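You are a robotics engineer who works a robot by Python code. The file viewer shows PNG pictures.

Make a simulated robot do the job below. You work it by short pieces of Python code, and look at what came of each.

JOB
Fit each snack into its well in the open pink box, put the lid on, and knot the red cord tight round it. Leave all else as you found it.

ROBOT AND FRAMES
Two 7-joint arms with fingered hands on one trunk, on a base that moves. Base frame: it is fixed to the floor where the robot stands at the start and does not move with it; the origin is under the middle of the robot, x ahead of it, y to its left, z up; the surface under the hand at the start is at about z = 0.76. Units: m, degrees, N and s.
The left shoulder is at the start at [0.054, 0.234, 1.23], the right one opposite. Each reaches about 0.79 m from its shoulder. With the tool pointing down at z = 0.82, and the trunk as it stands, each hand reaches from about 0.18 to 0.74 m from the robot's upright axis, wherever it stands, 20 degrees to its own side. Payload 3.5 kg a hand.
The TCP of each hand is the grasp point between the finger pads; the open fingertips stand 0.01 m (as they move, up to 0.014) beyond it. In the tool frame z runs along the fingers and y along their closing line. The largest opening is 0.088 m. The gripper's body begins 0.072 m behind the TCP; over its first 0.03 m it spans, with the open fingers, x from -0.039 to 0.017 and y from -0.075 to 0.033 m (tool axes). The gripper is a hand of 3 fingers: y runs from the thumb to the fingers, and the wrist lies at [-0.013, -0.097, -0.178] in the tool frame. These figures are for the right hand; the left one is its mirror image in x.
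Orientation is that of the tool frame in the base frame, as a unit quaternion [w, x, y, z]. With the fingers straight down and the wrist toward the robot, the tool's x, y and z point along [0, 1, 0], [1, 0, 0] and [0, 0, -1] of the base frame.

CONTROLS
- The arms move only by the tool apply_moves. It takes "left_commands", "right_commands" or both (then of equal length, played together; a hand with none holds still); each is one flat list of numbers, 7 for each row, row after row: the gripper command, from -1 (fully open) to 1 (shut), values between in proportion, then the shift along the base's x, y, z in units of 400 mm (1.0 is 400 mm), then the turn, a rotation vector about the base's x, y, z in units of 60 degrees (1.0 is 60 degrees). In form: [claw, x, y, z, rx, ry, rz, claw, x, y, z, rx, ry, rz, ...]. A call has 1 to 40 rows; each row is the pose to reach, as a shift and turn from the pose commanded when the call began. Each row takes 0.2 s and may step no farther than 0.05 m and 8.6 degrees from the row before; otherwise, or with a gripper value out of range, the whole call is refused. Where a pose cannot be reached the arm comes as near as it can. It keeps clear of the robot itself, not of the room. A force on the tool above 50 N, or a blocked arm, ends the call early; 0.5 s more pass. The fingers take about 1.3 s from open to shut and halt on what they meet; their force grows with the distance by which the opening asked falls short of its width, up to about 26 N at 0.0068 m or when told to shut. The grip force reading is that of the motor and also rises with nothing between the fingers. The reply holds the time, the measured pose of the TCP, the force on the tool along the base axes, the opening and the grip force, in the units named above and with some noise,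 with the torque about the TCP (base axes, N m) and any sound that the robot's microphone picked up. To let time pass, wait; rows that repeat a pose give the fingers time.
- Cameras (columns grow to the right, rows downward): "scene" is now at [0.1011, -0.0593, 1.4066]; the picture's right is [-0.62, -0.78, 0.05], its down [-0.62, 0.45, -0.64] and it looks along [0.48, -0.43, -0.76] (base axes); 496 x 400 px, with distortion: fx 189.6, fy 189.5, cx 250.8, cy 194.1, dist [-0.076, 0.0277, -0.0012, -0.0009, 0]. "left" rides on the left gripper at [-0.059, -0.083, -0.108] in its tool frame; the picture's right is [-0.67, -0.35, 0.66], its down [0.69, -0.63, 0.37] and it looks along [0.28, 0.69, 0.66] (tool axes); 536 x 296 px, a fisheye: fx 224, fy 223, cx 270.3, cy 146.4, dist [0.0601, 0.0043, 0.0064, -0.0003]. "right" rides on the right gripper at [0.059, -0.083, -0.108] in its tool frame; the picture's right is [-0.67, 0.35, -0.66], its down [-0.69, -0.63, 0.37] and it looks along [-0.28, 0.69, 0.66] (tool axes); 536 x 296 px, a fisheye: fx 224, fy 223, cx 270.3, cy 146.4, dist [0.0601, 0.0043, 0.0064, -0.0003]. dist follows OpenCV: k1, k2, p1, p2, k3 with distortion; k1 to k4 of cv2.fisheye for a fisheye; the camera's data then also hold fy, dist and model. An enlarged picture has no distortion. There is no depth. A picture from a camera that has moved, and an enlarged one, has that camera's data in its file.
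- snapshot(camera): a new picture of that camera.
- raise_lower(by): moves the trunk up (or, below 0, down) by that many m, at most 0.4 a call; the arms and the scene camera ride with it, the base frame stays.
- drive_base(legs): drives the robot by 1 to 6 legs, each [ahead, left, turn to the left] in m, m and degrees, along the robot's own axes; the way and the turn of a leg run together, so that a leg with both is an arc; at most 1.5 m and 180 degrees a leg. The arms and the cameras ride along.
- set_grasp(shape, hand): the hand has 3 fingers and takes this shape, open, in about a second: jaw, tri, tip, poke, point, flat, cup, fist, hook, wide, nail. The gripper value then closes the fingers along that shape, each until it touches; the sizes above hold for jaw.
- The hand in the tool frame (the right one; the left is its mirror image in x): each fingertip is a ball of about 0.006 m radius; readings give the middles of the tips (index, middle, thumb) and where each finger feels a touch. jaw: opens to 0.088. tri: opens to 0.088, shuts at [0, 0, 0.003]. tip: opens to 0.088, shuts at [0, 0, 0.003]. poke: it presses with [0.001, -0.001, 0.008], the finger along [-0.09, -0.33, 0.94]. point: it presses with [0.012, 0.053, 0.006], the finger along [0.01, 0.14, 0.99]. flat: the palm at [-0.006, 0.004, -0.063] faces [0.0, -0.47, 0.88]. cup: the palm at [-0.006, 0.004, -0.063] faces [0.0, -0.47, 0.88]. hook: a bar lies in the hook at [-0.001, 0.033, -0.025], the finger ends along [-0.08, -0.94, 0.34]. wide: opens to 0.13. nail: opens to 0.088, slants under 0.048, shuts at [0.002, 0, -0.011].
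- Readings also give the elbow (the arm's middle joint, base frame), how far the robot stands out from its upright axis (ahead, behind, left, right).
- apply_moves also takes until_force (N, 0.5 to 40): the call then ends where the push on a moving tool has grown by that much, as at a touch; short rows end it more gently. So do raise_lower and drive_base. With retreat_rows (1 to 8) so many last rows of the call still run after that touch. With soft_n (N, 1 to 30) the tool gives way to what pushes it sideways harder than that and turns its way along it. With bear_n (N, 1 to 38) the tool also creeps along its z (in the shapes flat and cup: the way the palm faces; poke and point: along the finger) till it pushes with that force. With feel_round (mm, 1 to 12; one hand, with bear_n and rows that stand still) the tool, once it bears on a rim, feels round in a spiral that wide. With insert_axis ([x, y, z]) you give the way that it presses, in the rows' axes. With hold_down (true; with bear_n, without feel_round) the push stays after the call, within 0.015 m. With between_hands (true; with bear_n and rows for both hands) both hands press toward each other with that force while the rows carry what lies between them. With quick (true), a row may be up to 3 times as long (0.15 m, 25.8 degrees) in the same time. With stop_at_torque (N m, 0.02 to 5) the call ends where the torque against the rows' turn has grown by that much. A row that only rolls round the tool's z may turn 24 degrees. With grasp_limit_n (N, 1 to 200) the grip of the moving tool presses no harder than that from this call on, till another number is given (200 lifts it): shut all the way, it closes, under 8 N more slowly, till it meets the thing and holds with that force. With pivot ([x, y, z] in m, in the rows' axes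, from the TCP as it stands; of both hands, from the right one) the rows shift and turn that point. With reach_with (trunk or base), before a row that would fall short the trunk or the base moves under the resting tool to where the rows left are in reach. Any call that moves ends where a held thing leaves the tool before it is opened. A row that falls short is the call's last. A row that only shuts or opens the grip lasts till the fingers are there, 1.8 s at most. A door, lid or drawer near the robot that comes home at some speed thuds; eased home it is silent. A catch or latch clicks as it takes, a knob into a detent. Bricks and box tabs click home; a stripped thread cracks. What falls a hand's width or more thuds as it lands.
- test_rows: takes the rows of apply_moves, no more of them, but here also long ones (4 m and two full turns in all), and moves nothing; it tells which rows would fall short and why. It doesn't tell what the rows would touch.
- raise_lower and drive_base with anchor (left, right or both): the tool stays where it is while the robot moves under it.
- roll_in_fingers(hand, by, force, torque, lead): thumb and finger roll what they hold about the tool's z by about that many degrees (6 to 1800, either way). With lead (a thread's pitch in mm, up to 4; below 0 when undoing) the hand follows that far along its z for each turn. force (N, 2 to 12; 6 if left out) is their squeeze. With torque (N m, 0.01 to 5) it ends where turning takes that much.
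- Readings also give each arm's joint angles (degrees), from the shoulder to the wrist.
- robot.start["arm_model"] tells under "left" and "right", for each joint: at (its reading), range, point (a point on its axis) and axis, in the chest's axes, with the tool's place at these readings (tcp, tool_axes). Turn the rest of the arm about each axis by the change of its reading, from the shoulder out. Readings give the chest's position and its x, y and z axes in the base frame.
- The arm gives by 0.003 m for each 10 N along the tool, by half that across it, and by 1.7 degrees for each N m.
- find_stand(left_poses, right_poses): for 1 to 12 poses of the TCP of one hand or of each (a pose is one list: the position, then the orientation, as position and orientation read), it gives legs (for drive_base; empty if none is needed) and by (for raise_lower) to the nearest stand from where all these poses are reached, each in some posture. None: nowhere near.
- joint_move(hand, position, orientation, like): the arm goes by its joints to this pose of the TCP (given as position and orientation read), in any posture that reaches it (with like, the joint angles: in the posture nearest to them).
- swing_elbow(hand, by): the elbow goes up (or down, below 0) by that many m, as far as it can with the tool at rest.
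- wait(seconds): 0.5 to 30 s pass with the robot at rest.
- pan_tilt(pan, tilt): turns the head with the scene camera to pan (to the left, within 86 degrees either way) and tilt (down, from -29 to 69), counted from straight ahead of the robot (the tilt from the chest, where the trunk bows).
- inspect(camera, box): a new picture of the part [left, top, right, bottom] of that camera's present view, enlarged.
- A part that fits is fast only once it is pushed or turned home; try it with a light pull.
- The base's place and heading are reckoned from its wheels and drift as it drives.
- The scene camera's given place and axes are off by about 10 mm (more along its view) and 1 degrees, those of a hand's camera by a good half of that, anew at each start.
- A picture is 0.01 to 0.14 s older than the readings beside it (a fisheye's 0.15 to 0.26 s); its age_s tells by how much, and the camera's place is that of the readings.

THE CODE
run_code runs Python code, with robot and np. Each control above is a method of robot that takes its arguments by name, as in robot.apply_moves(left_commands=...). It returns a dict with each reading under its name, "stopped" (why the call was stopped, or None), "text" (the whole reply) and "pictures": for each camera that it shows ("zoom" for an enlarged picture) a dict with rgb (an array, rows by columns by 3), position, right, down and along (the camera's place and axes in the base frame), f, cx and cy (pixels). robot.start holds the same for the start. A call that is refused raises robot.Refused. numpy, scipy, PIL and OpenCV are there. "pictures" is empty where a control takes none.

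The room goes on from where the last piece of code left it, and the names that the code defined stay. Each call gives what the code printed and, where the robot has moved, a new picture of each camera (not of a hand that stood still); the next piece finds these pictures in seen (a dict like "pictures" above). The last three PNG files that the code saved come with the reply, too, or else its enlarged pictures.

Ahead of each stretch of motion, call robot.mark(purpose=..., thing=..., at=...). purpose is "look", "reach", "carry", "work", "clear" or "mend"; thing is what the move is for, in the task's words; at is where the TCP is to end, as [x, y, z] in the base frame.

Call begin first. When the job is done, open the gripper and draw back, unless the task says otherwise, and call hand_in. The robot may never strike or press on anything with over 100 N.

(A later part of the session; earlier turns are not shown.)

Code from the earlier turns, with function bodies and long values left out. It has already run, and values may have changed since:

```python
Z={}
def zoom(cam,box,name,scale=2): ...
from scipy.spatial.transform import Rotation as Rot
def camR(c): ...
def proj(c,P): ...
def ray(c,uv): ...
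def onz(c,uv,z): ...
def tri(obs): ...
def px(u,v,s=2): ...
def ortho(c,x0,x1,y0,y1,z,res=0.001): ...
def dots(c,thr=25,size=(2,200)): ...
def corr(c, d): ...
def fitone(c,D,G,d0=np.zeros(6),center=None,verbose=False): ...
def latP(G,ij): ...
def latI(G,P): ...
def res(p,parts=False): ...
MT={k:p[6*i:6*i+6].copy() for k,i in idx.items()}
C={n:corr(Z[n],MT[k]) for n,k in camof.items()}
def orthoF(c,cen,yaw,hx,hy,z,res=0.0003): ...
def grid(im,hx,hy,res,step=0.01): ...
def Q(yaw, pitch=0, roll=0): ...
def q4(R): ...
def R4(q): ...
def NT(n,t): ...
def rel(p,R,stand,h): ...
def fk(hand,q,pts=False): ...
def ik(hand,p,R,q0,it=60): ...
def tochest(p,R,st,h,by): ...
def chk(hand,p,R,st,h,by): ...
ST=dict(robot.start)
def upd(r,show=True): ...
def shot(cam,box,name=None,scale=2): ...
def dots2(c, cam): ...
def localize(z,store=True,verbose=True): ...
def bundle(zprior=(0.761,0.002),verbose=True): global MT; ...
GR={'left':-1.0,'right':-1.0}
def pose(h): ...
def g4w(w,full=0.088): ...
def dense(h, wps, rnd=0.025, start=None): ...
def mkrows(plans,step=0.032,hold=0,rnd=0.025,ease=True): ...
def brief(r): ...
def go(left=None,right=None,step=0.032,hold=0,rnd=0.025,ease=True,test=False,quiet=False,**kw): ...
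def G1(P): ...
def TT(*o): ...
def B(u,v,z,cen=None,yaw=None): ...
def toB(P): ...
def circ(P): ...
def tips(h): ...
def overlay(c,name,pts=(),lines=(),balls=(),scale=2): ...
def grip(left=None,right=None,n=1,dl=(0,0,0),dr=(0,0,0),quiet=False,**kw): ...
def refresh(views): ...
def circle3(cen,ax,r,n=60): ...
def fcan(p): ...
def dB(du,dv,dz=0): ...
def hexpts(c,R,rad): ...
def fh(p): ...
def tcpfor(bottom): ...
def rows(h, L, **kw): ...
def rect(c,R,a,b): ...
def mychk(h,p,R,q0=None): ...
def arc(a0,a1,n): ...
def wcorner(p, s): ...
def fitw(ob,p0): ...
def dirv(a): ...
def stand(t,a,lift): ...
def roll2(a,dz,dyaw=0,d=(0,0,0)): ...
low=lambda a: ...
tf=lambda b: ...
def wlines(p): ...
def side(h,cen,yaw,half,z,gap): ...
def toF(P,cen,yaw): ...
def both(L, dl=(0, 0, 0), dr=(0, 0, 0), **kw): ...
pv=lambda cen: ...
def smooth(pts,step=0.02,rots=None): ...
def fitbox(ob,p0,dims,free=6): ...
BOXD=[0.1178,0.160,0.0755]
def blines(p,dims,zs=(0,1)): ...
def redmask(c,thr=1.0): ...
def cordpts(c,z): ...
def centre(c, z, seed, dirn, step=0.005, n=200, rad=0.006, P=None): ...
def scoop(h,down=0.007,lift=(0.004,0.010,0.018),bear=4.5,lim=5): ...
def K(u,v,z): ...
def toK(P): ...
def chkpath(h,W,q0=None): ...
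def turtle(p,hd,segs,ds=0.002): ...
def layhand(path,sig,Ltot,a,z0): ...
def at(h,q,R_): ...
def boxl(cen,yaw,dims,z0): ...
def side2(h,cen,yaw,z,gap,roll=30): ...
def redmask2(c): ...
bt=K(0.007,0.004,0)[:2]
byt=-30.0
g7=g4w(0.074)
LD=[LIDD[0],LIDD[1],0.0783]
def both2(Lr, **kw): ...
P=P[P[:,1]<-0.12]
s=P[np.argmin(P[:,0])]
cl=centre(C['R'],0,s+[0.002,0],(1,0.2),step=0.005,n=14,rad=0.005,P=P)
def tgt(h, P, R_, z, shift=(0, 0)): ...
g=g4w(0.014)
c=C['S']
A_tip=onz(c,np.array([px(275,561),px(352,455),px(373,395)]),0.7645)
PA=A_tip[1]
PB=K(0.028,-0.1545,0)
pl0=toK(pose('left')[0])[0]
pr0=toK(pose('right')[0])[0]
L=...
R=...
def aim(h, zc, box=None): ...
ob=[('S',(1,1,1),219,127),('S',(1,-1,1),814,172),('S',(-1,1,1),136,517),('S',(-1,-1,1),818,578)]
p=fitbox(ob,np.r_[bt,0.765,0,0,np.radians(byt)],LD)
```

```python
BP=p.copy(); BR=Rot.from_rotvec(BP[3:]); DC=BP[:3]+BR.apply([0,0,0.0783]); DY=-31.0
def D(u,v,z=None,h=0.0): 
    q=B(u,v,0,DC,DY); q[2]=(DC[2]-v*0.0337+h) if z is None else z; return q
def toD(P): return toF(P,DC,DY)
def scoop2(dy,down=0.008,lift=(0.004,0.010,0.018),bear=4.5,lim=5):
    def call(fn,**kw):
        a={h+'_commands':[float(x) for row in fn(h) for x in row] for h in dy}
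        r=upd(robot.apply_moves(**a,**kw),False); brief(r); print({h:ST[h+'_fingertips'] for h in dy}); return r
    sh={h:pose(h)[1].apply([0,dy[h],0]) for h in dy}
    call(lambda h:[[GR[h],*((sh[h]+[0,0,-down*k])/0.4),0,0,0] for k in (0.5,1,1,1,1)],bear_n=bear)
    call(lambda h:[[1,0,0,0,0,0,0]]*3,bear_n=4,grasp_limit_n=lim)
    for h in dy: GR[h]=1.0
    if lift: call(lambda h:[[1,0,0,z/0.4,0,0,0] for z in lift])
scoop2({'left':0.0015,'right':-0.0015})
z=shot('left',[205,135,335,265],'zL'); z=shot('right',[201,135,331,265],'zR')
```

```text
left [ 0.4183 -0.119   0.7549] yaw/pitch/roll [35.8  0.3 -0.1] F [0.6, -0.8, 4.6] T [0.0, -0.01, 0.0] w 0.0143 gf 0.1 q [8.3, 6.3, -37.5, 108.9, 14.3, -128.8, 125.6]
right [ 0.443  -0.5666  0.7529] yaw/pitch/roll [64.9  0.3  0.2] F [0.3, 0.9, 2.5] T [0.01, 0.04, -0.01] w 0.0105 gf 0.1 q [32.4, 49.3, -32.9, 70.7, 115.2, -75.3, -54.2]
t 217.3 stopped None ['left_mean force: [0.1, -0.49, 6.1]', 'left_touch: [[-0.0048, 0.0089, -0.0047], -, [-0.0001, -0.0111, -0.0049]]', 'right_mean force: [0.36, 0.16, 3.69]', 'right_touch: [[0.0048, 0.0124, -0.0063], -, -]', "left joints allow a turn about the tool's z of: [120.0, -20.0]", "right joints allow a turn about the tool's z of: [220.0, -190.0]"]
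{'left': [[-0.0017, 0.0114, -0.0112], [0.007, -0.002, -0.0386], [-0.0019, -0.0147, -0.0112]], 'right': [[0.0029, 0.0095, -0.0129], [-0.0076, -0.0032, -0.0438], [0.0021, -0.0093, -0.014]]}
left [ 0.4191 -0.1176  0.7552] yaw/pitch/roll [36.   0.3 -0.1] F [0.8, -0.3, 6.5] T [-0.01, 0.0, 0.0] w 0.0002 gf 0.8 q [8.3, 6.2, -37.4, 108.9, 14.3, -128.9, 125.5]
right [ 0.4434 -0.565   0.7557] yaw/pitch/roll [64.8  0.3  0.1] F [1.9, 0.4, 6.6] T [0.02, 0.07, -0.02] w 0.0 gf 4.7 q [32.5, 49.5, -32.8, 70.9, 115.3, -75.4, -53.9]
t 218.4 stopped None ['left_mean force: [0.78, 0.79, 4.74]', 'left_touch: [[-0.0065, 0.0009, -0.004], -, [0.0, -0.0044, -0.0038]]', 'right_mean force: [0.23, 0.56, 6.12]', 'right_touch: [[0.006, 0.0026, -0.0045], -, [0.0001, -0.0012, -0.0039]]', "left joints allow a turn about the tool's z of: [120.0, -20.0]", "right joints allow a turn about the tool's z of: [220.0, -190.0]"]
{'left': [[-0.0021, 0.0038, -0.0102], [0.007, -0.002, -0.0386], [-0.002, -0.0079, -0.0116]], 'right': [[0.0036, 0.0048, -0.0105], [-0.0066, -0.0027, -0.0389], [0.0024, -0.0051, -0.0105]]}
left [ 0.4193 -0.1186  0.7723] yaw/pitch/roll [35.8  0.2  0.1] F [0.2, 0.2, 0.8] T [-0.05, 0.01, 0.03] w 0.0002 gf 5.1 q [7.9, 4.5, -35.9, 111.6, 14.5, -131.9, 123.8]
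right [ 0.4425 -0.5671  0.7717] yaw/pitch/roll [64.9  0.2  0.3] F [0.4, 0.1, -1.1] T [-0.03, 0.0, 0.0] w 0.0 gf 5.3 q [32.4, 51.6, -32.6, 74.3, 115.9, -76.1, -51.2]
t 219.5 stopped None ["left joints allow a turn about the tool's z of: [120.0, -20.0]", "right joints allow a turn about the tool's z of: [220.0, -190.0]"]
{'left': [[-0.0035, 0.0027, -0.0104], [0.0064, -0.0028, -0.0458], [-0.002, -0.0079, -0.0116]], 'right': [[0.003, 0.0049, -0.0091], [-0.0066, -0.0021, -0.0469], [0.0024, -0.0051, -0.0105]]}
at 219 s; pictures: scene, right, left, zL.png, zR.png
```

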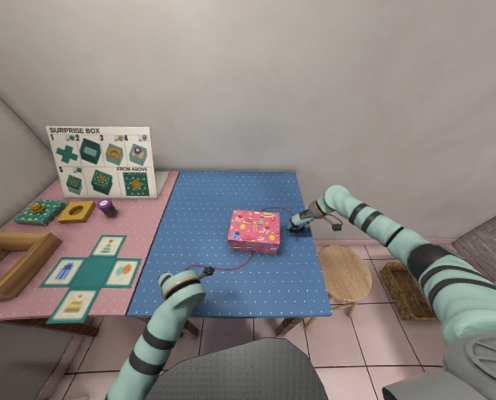

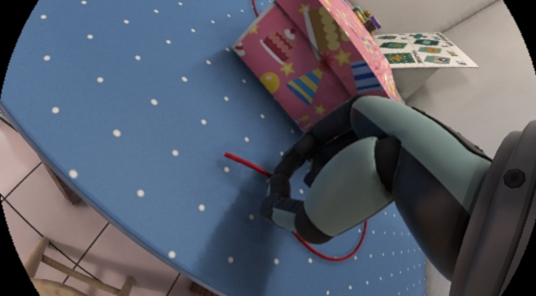

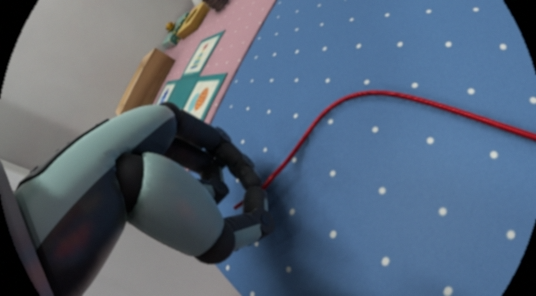

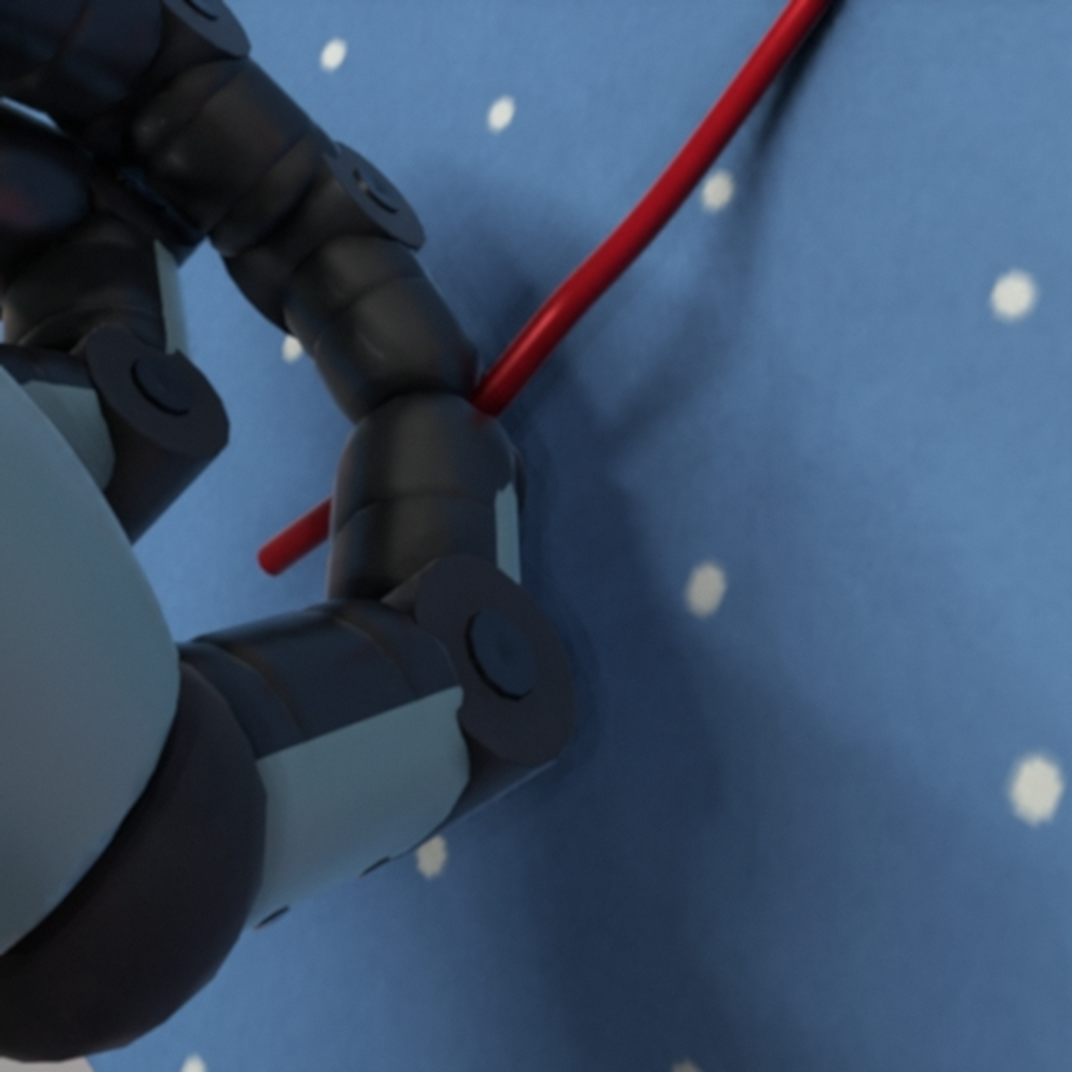

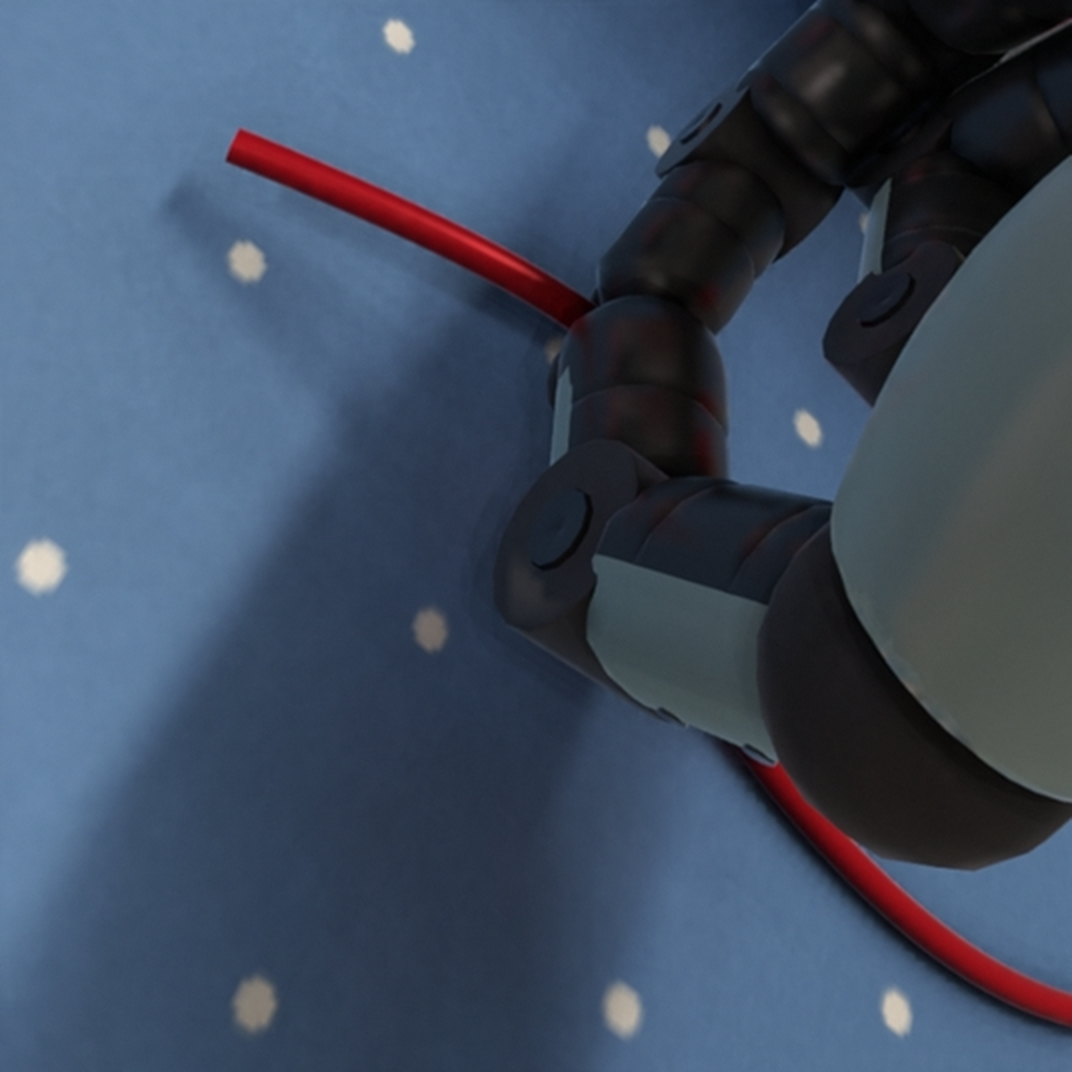

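```python
def W(h,u,v,z,R_,g=1.0): return (D(u,v,z)-R_.apply([0.002 if h=='right' else -0.002,-0.001,-0.007]),R_,g)
R1=[W('right',0.07,-0.135,0.87,Q(58,3,0)),W('right',0.105,-0.05,1.0,Q(48,12,-6)),W('right',0.095,0.045,1.07,Q(45,16,-8))]
R2=[W('right',0.035,0.032,1.072,Q(52,14,-6)),W('right',-0.004,-0.002,1.062,Q(58,12,-4)),W('right',-0.037,-0.019,1.025,Q(64,9,-2)),W('right',-0.077,-0.036,0.975,Q(70,6,0)),W('right',-0.113,-0.05,0.93,Q(74,3,0)),W('right',-0.143,-0.06,0.875,Q(78)),W('right',-0.148,-0.062,0.83,Q(80)),W('right',-0.136,-0.058,0.795,Q(80))]
L1=[W('left',-0.16,0.20,0.83,Q(-5))]
t_=go(left=L1,right=R1,step=0.032,test=True)
chkpath('right',R1+R2); chkpath('left',L1)
robot.mark(purpose='carry',thing='red cord',at=[float(x) for x in R2[-1][0]])
r=go(left=L1,right=R1,step=0.032,rnd=0.04)
refresh([('S','scene',[140,165,340,320],[190,140,330,280])]); overlay(C['S'],'ovS')
```

```text
15 rows: every row is in reach
left fingertips at the last pose, as now bent (base frame): [[0.46, -0.164, 0.833], [0.455, -0.153, 0.869], [0.45, -0.162, 0.834]]
right fingertips at the last pose, as now bent (base frame): [[0.598, -0.42, 1.074], [0.589, -0.436, 1.109], [0.592, -0.428, 1.072]]
right [ 0.067 -0.134  0.863] err 0.0 q [ 40.  56. -31.  78. 120. -78. -38.] elb [ 0.151 -0.666  1.054]
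right [ 0.107 -0.05   0.994] err 0.0 q [ 52.  57. -31.  86. 110. -69. -17.] elb [ 0.189 -0.663  1.093]
right [0.103 0.045 1.064] err 0.0 q [ 64.  51. -37.  89.  98. -66.   1.] elb [ 0.242 -0.634  1.121]
right [0.042 0.036 1.066] err 0.0001 q [ 61.  56. -36. 100. 105. -70.   3.] elb [ 0.22  -0.653  1.123]
right [0.001 0.004 1.056] err 0.0001 q [ 56.  62. -33. 107. 114. -72.  -2.] elb [ 0.188 -0.673  1.124]
right [-0.034 -0.011  1.018] err 0.0 q [ 51.  63. -34. 111. 118. -73.  -7.] elb [ 0.17  -0.68   1.111]
right [-0.075 -0.027  0.968] err 0.0001 q [ 44.  63. -36. 116. 117. -74. -12.] elb [ 0.149 -0.683  1.092]
right [-0.112 -0.039  0.923] err 0.0001 q [ 38.  63. -38. 121. 111. -73. -14.] elb [ 0.129 -0.684  1.075]
right [-0.142 -0.047  0.868] err 0.0001 q [ 32.  61. -42. 122. 103. -72. -17.] elb [ 0.113 -0.677  1.049]
right [-0.147 -0.049  0.823] err 0.0001 q [ 29.  57. -44. 118. 100. -71. -25.] elb [ 0.104 -0.666  1.025]
right [-0.135 -0.046  0.788] err 0.0001 q [ 28.  53. -45. 110.  98. -69. -31.] elb [ 0.107 -0.653  1.006]
left [-0.147  0.214  0.823] err 0.0 q [  23.   21.  -41.  118.   35. -116.   95.] elb [0.254 0.112 0.911]
left [ 0.4578 -0.1601  0.8233] yaw/pitch/roll [-4.6 -0.   0. ] F [-0.9, 0.0, 0.6] T [0.01, -0.01, -0.01] w 0.0002 gf 4.8 q [22.2, 20.9, -40.7, 119.0, 34.7, -116.8, 94.8]
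right [ 0.6002 -0.4258  1.0621] yaw/pitch/roll [45.1 15.5 -8. ] F [-0.4, -0.1, 0.4] T [0.03, -0.03, 0.01] w 0.0 gf 4.8 q [64.1, 50.3, -35.9, 89.9, 97.3, -67.5, 2.5]
t 223.0 stopped None ["left joints allow a turn about the tool's z of: [320.0, -40.0]", "right joints allow a turn about the tool's z of: [110.0, -100.0]"]
scene dots 340 337 rms 0.12 shift [ 0.0006 -0.0001]
at 223 s; pictures: scene, right, left, ovS.png
```

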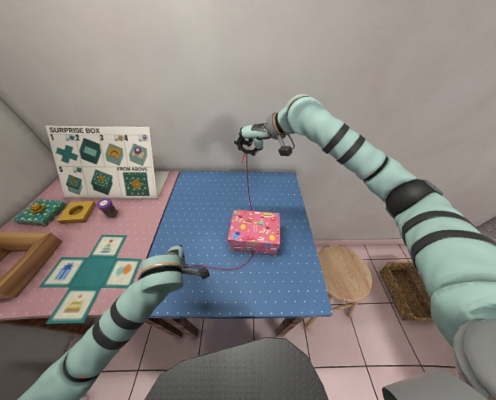

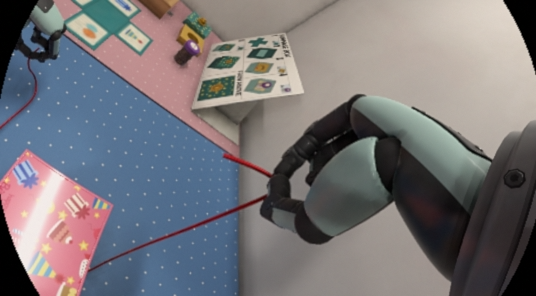

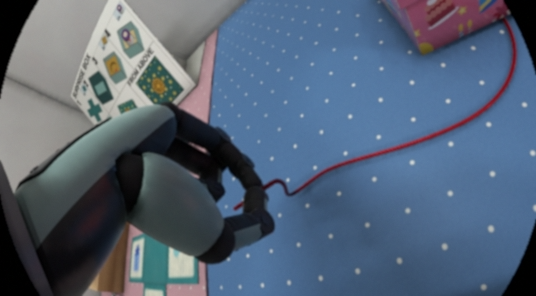

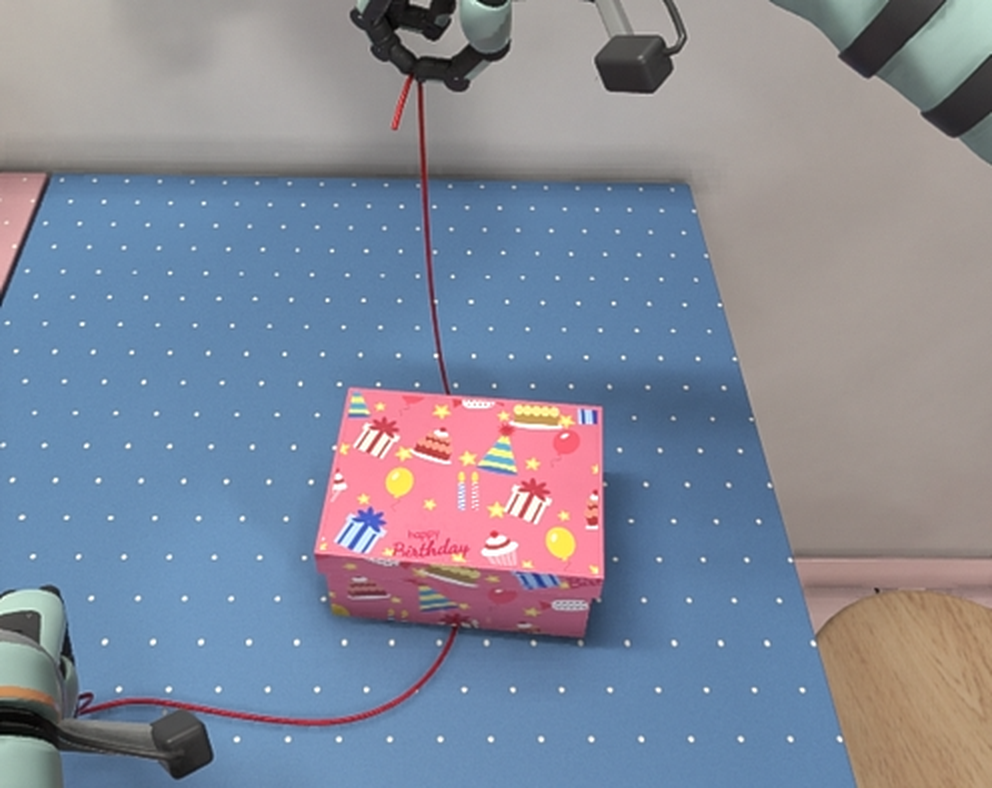

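```python
r=go(right=R2,step=0.026,rnd=0.03)
refresh([('S','scene',[140,165,340,320],[215,195,305,285]),('L','left',[150,0,480,296],[360,0,536,130])]); overlay(C['S'],'ovS',pts=[D(0.063,0.02),D(-0.063,-0.03)]); overlay(C['L'],'ovL')
```

```text
left [ 0.4576 -0.1602  0.8233] yaw/pitch/roll [-4.6 -0.   0. ] F [0.5, -0.5, 0.2] T [0.01, 0.02, 0.0] w 0.0002 gf 5.3 q [22.3, 20.9, -40.7, 118.8, 34.7, -116.6, 94.8]
right [ 0.3461 -0.3941  0.7895] yaw/pitch/roll [79.7  0.5 -0.2] F [0.0, 0.0, -0.6] T [0.01, -0.02, 0.0] w 0.0 gf 4.8 q [27.2, 53.2, -44.7, 111.3, 97.8, -68.6, -30.3]
t 228.2 stopped None ["right joints allow a turn about the tool's z of: [140.0, -210.0]"]
scene dots 314 312 rms 0.11 shift [ 0.0006 -0.0001]
left dots 176 176 rms 0.19 shift [-0.0013  0.0016]
at 228 s; pictures: scene, right, ovS.png, ovL.png
```

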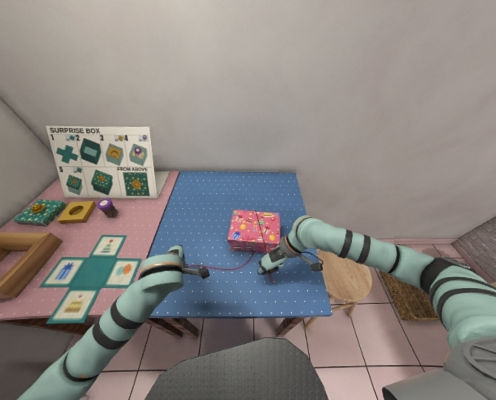

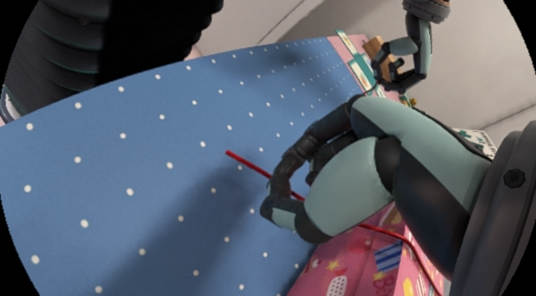

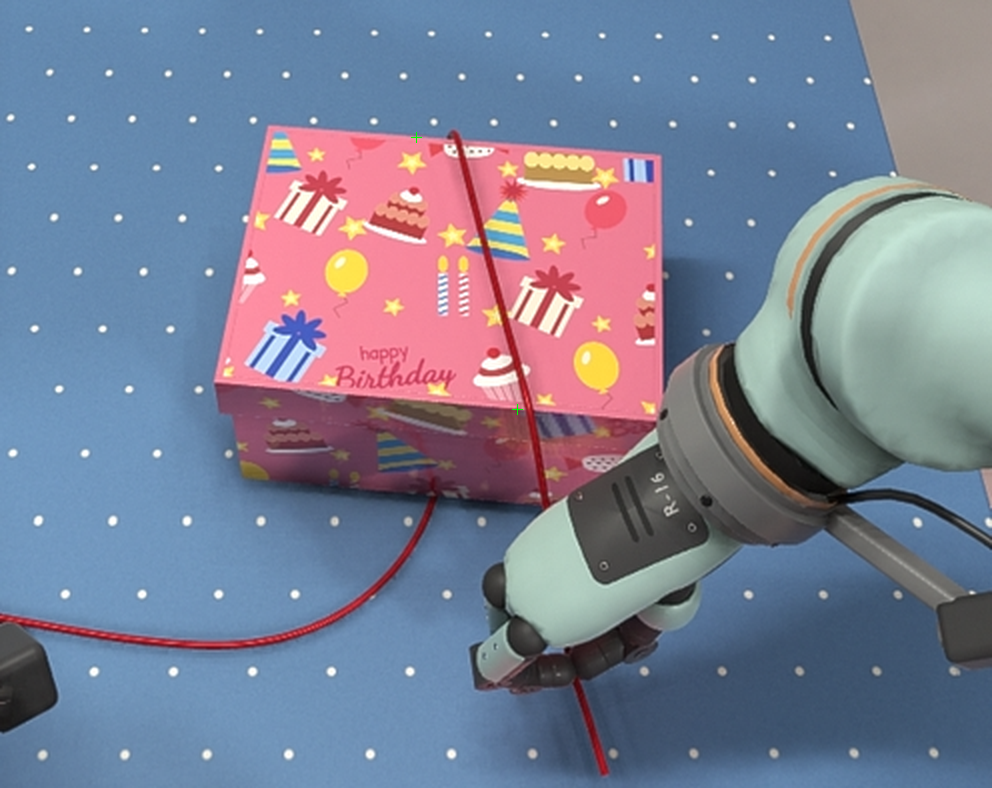

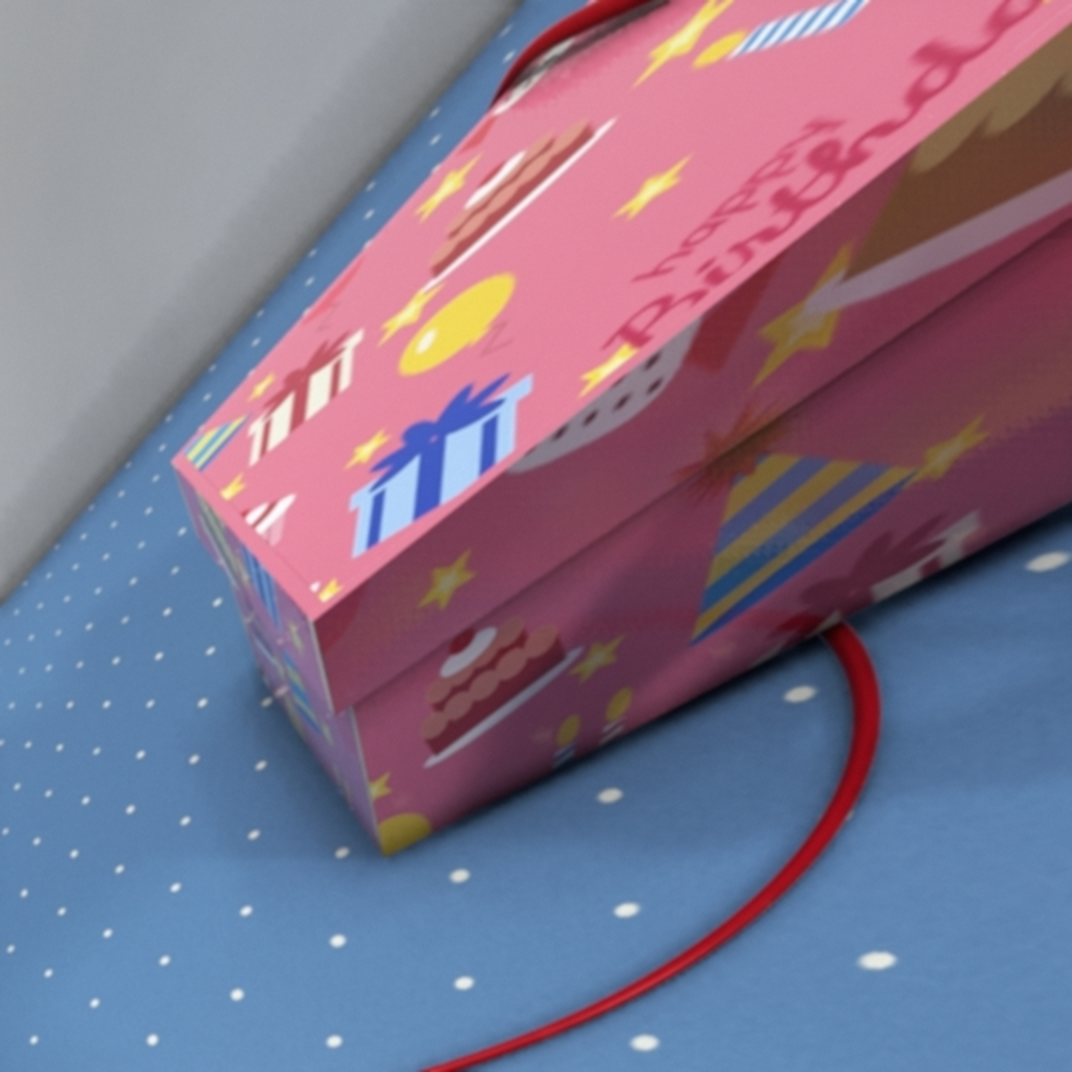

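```python
r=go(right=[W('right',-0.137,-0.059,0.772,Q(80))],step=0.012)
robot.mark(purpose='clear',thing='red cord',at=[float(x) for x in D(-0.02,-0.21,0.90)])
r=grip(right=g4w(0.02),n=1,quiet=True,grasp_limit_n=8)
g=g4w(0.014)
Rw=[W('right',-0.142,-0.065,0.805,Q(78),g4w(0.02)),W('right',-0.11,-0.16,0.86,Q(70),g),W('right',-0.02,-0.215,0.90,Q(62),g)]
r=go(right=Rw,step=0.03,rnd=0.03)
refresh([('S','scene',[140,165,340,320],[210,195,310,295])]); overlay(C['S'],'ovS')
z=shot('right',[0,0,536,296],'zR')
```

```text
left [ 0.4576 -0.1603  0.8233] yaw/pitch/roll [-4.6 -0.   0. ] F [1.0, 0.1, 0.6] T [0.03, -0.01, 0.02] w 0.0002 gf 4.6 q [22.3, 20.9, -40.7, 118.8, 34.7, -116.6, 94.8]
right [ 0.3426 -0.3948  0.7656] yaw/pitch/roll [80.   0.1  0.1] F [-0.5, 0.2, 0.3] T [-0.03, -0.03, 0.0] w 0.0 gf 4.7 q [25.9, 51.1, -45.8, 107.7, 96.3, -67.5, -33.8]
t 229.2 stopped None ["right joints allow a turn about the tool's z of: [130.0, -220.0]"]
left [ 0.4576 -0.1602  0.823 ] yaw/pitch/roll [-4.6 -0.1  0.1] F [-0.4, -0.9, -1.0] T [-0.01, -0.02, 0.02] w 0.0002 gf 4.4 q [22.2, 21.0, -40.6, 118.8, 34.7, -116.5, 94.8]
right [ 0.3656 -0.5916  0.8926] yaw/pitch/roll [62.2  0.1  0.1] F [0.1, 0.6, 1.4] T [0.03, 0.01, 0.01] w 0.0142 gf 0.1 q [21.6, 78.0, -25.6, 102.6, 128.3, -71.3, -40.8]
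t 233.0 stopped None ["right joints allow a turn about the tool's z of: [130.0, -210.0]"]
scene dots 341 338 rms 0.12 shift [0.0006 0.    ]
at 233 s; pictures: scene, right, ovS.png, zR.png
```

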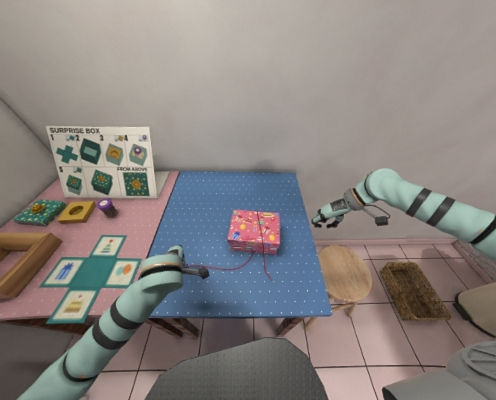

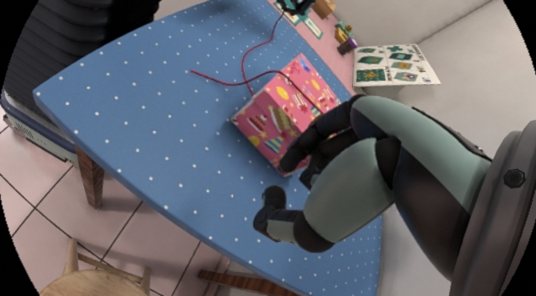

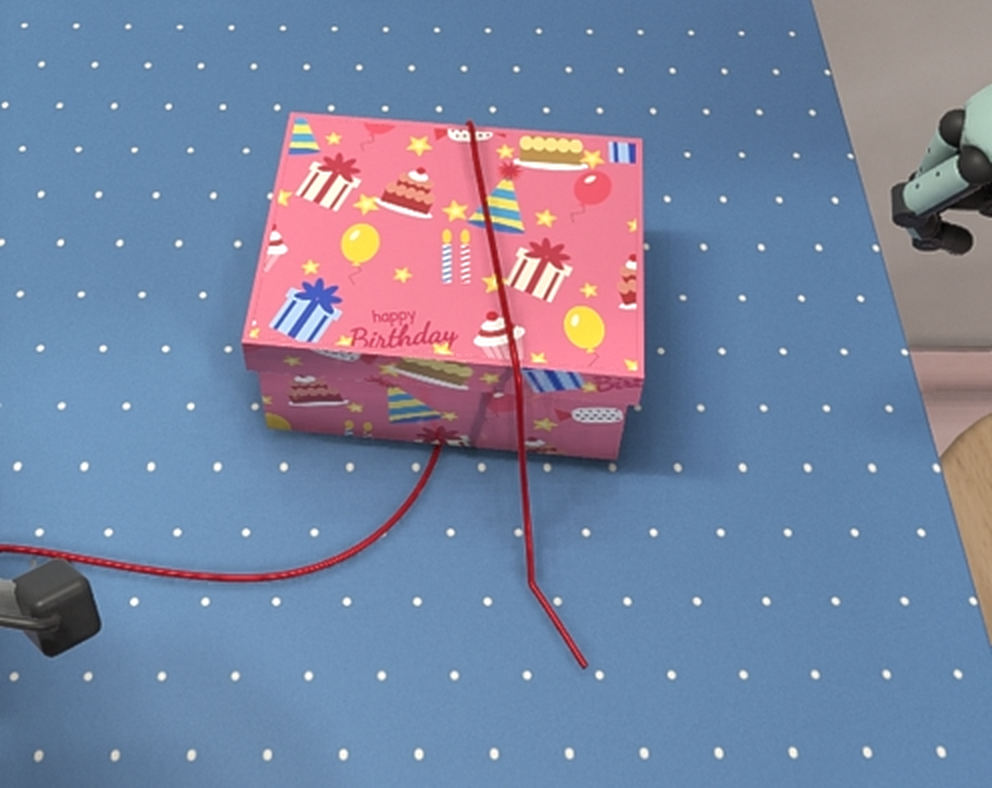

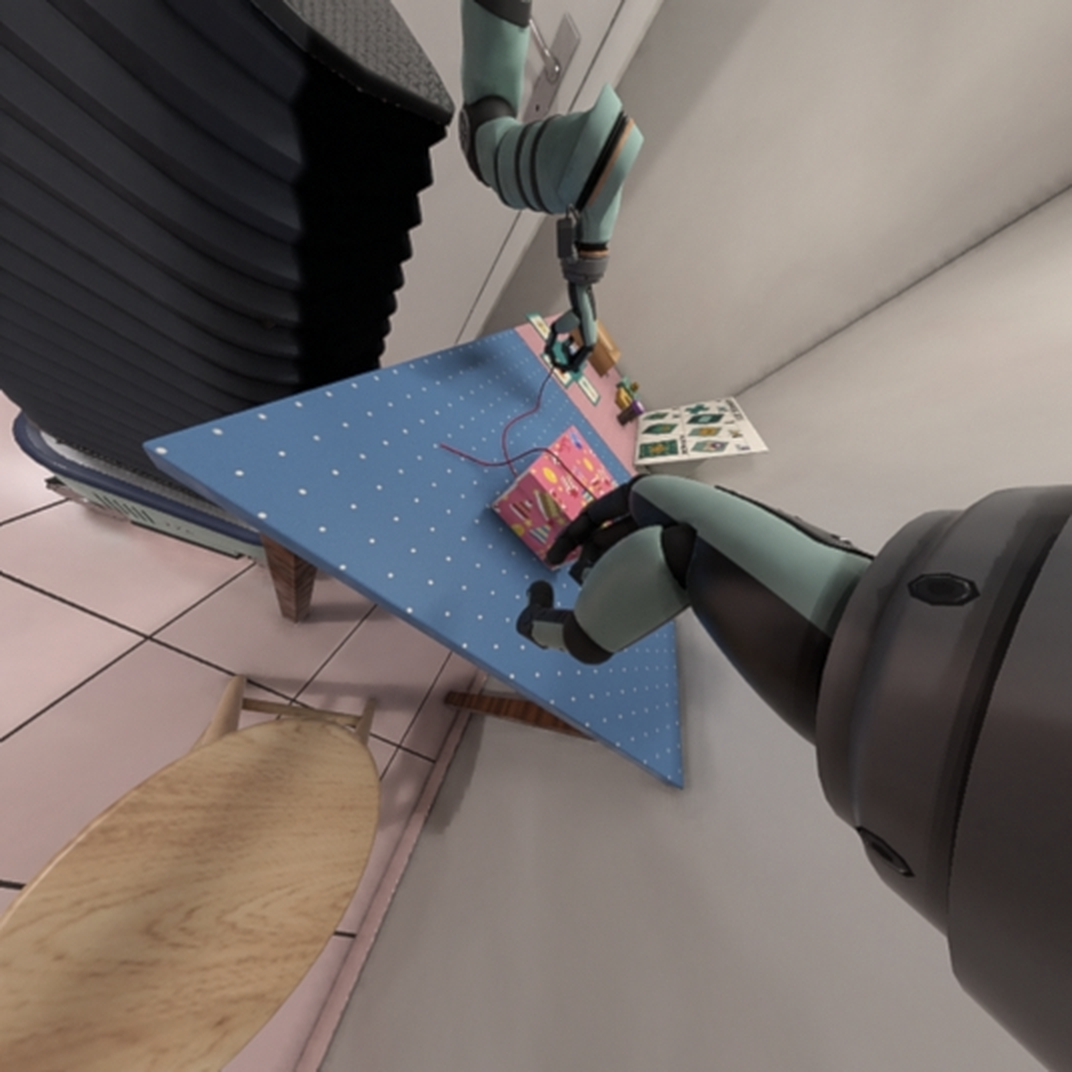

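```python
def onlid(c,uv,h=0.0016):
    uv=np.atleast_2d(uv); P=onz(c,uv,DC[2]+h)
    for _ in range(2):
        v=toD(P)[:,1]; P=np.array([onz(c,uv[i:i+1],DC[2]-v[i]*0.0337+h)[0] for i in range(len(uv))])
    return toD(P)
c=C['S']
print(np.round(onlid(c,[px(470,126),px(484,200),px(500,285),px(517,368)]),4))
print(np.round(toD(onz(c,np.array([px(531,583),px(585,666),px(438,445)]),0.7645)),4))
pC=turtle((-0.063,-0.006),-50,[0.066,(0.027,130),0.03]); LC=0.128
for sig,a in ((0,0.035),(0.02,0.026),(0.04,0.018),(0.06,0.014),(0.075,0.013),(0.09,0.013),(0.105,0.013),(0.12,0.013)):
    print(sig,np.round(layhand(pC,sig,LC,a,0),3),round(float(np.interp(sig,pC[0],pC[2]))))
def WL(h,u,v,hh,R_,g=1.0): return W(h,u,v,DC[2]-v*0.0337+hh,R_,g)
L1=[W('left',-0.135,0.11,0.92,Q(-45)),W('left',-0.095,0.025,0.975,Q(-80,4,0)),WL('left',-0.05,-0.022,0.122,Q(-95,4,0)),WL('left',-0.018,-0.058,0.100,Q(-100,3,0))]
L2=[WL('left',-0.012,-0.068,0.082,Q(-98,2,0)),WL('left',0.0,-0.075,0.060,Q(-90)),WL('left',0.015,-0.071,0.040,Q(-74)),WL('left',0.024,-0.060,0.022,Q(-55)),WL('left',0.025,-0.050,0.012,Q(-43))]
t_=go(left=L1+L2,step=0.03,test=True); chkpath('left',L1+L2)
```

```text
[[ 0.0616 -0.0025  0.8458]
 [ 0.0192 -0.0121  0.8461]
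 [-0.0252 -0.0222  0.8465]
 [-0.0645 -0.0317  0.8468]]
[[-0.1185 -0.047   0.7645]
 [-0.1502 -0.0708  0.7645]
 [-0.0603 -0.0017  0.7645]]
0 [-0.018 -0.06   0.098] -50
0.02 [-0.015 -0.064  0.085] -50
0.04 [-0.011 -0.068  0.072] -50
0.06 [ 0.001 -0.071  0.055] -50
0.075 [ 0.014 -0.065  0.042] -31
0.09 [ 0.021 -0.056  0.027] 1
0.105 [ 0.024 -0.047  0.013] 33
0.12 [ 0.026 -0.043  0.002] 65
32 rows: every row is in reach
left fingertips at the last pose, as now bent (base frame): [[0.487, -0.476, 0.861], [0.491, -0.464, 0.899], [0.481, -0.468, 0.862]]
left [-0.126  0.122  0.913] err 0.0 q [  40.   20.  -42.  120.   60. -113.   69.] elb [0.328 0.074 0.953]
left [-0.089  0.033  0.968] err 0.0 q [ 55.  14. -41. 105.  78. -97.  34.] elb [0.376 0.013 1.004]
left [-0.047 -0.017  0.96 ] err 0.0 q [ 63.   5. -40.  82.  85. -90.   9.] elb [ 0.378 -0.046  1.031]
left [-0.017 -0.054  0.939] err 0.0001 q [ 69.  -4. -39.  62.  85. -84.  -6.] elb [ 0.367 -0.097  1.053]
left [-0.011 -0.064  0.921] err 0.0001 q [ 70.  -6. -40.  57.  82. -81.  -6.] elb [ 0.36  -0.109  1.054]
left [ 0.    -0.071  0.9  ] err 0.0 q [ 70.  -9. -42.  52.  75. -75.  -1.] elb [ 0.351 -0.122  1.057]
left [ 0.015 -0.068  0.88 ] err 0.0 q [ 69.  -9. -46.  51.  62. -69.  16.] elb [ 0.346 -0.122  1.05 ]
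left [ 0.025 -0.056  0.861] err 0.0 q [ 67. -10. -48.  52.  47. -70.  41.] elb [ 0.338 -0.123  1.039]
left [ 0.026 -0.046  0.851] err 0.0001 q [ 65. -12. -49.  52.  39. -74.  56.] elb [ 0.331 -0.124  1.032]
at 233 s; pictures: scene
```

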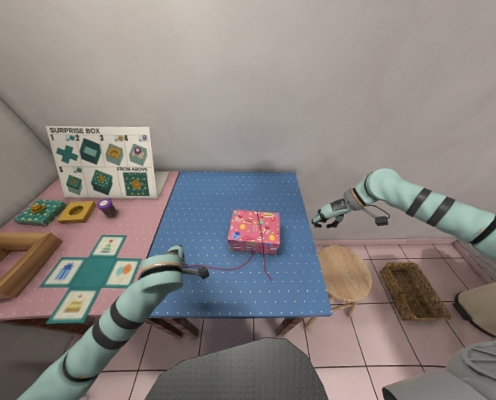

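```python
robot.mark(purpose='work',thing='red cord',at=[float(x) for x in L2[-1][0]])
r=go(left=L1,step=0.03,rnd=0.03)
plan=[np.array([D(u,v,h=0.0016) for u,v in pC[1]])]
refresh([('S','scene',[140,165,340,320],[210,185,310,285]),('R','right',[30,0,330,296],[210,20,360,170])]); overlay(C['S'],'ovS',lines=plan); overlay(C['R'],'ovR',lines=plan)
```

```text
left [ 0.4474 -0.4572  0.9385] yaw/pitch/roll [-100.     3.3   -0.4] F [1.0, -0.3, 0.4] T [0.0, 0.0, 0.0] w 0.0002 gf 4.6 q [71.9, 0.9, -47.2, 64.2, 90.5, -78.1, -4.5]
right [ 0.3658 -0.592   0.8928] yaw/pitch/roll [62.2 -0.   0. ] F [0.4, -0.7, 0.1] T [-0.03, 0.03, 0.0] w 0.0142 gf 0.0 q [21.6, 78.0, -25.6, 102.7, 128.1, -71.2, -40.7]
t 237.6 stopped None ["left joints allow a turn about the tool's z of: [30.0, -90.0]"]
scene dots 219 218 rms 0.12 shift [ 0.0006 -0.    ]
right dots 66 66 rms 0.1 shift [-0.0011 -0.0008]
at 238 s; pictures: scene, left, ovS.png, ovR.png
```

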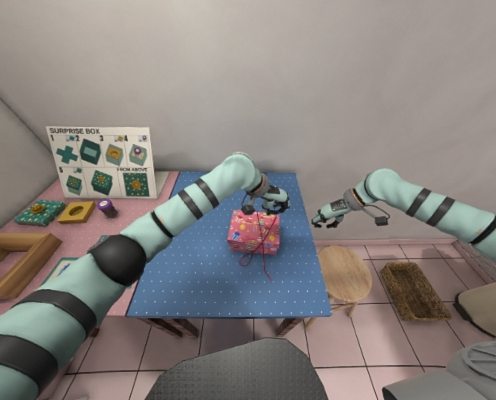

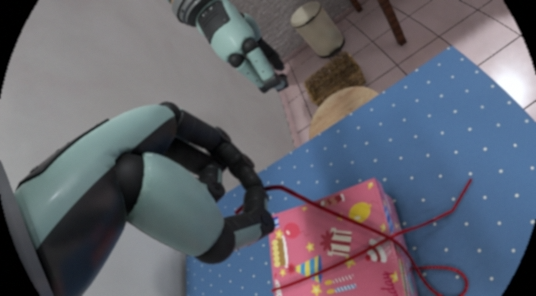

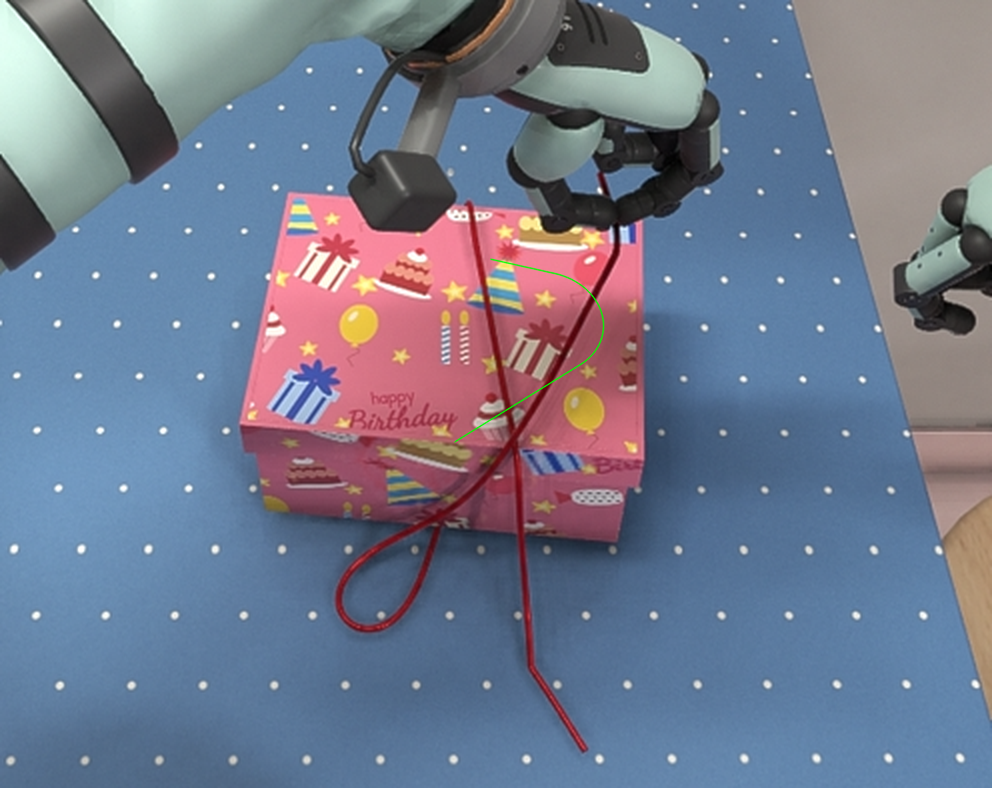

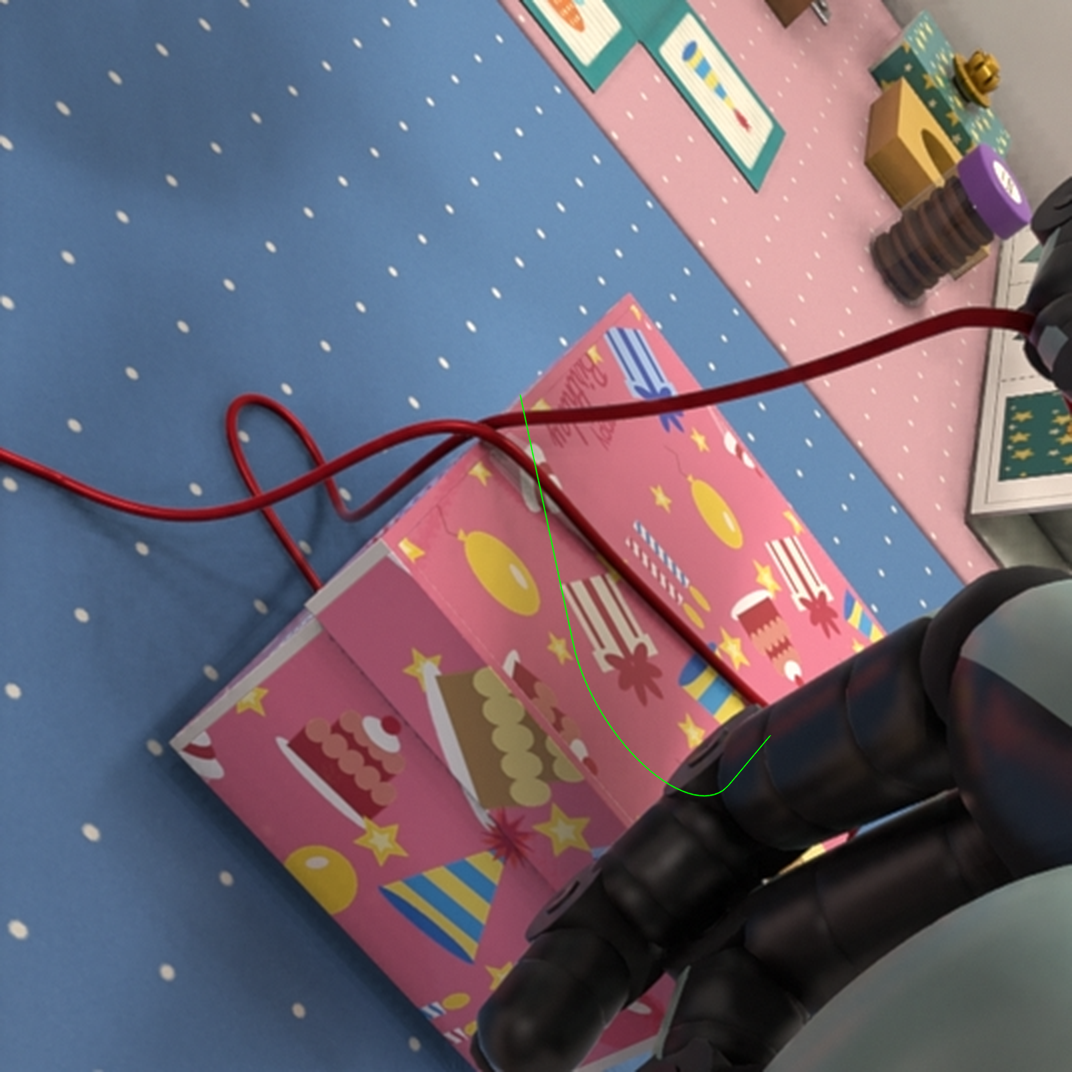

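```python
r=go(left=L2[:4],step=0.018,rnd=0.02)
refresh([('S','scene',[140,165,340,320],[220,195,300,275]),('L','left',[150,0,480,296],[200,90,420,296])]); overlay(C['S'],'ovS',lines=plan); overlay(C['L'],'ovL',lines=plan)
```

```text
left [ 0.4822 -0.4807  0.8603] yaw/pitch/roll [-55.3  -0.3   0.2] F [-0.1, 0.5, 0.6] T [0.01, -0.02, 0.01] w 0.0002 gf 5.2 q [85.1, -1.2, -82.2, 54.8, 70.0, -54.3, 56.4]
right [ 0.3658 -0.5921  0.8927] yaw/pitch/roll [62.2 -0.   0. ] F [0.1, -0.1, 0.0] T [0.01, -0.04, 0.02] w 0.0142 gf 0.1 q [21.6, 78.1, -25.6, 102.8, 128.2, -71.2, -40.6]
t 241.9 stopped None ["left joints allow a turn about the tool's z of: [40.0, -40.0]"]
scene dots 257 252 rms 0.13 shift [ 0.0005 -0.    ]
left dots 87 87 rms 0.2 shift [ 0.0016 -0.0002]
at 242 s; pictures: scene, left, ovS.png, ovL.png
```

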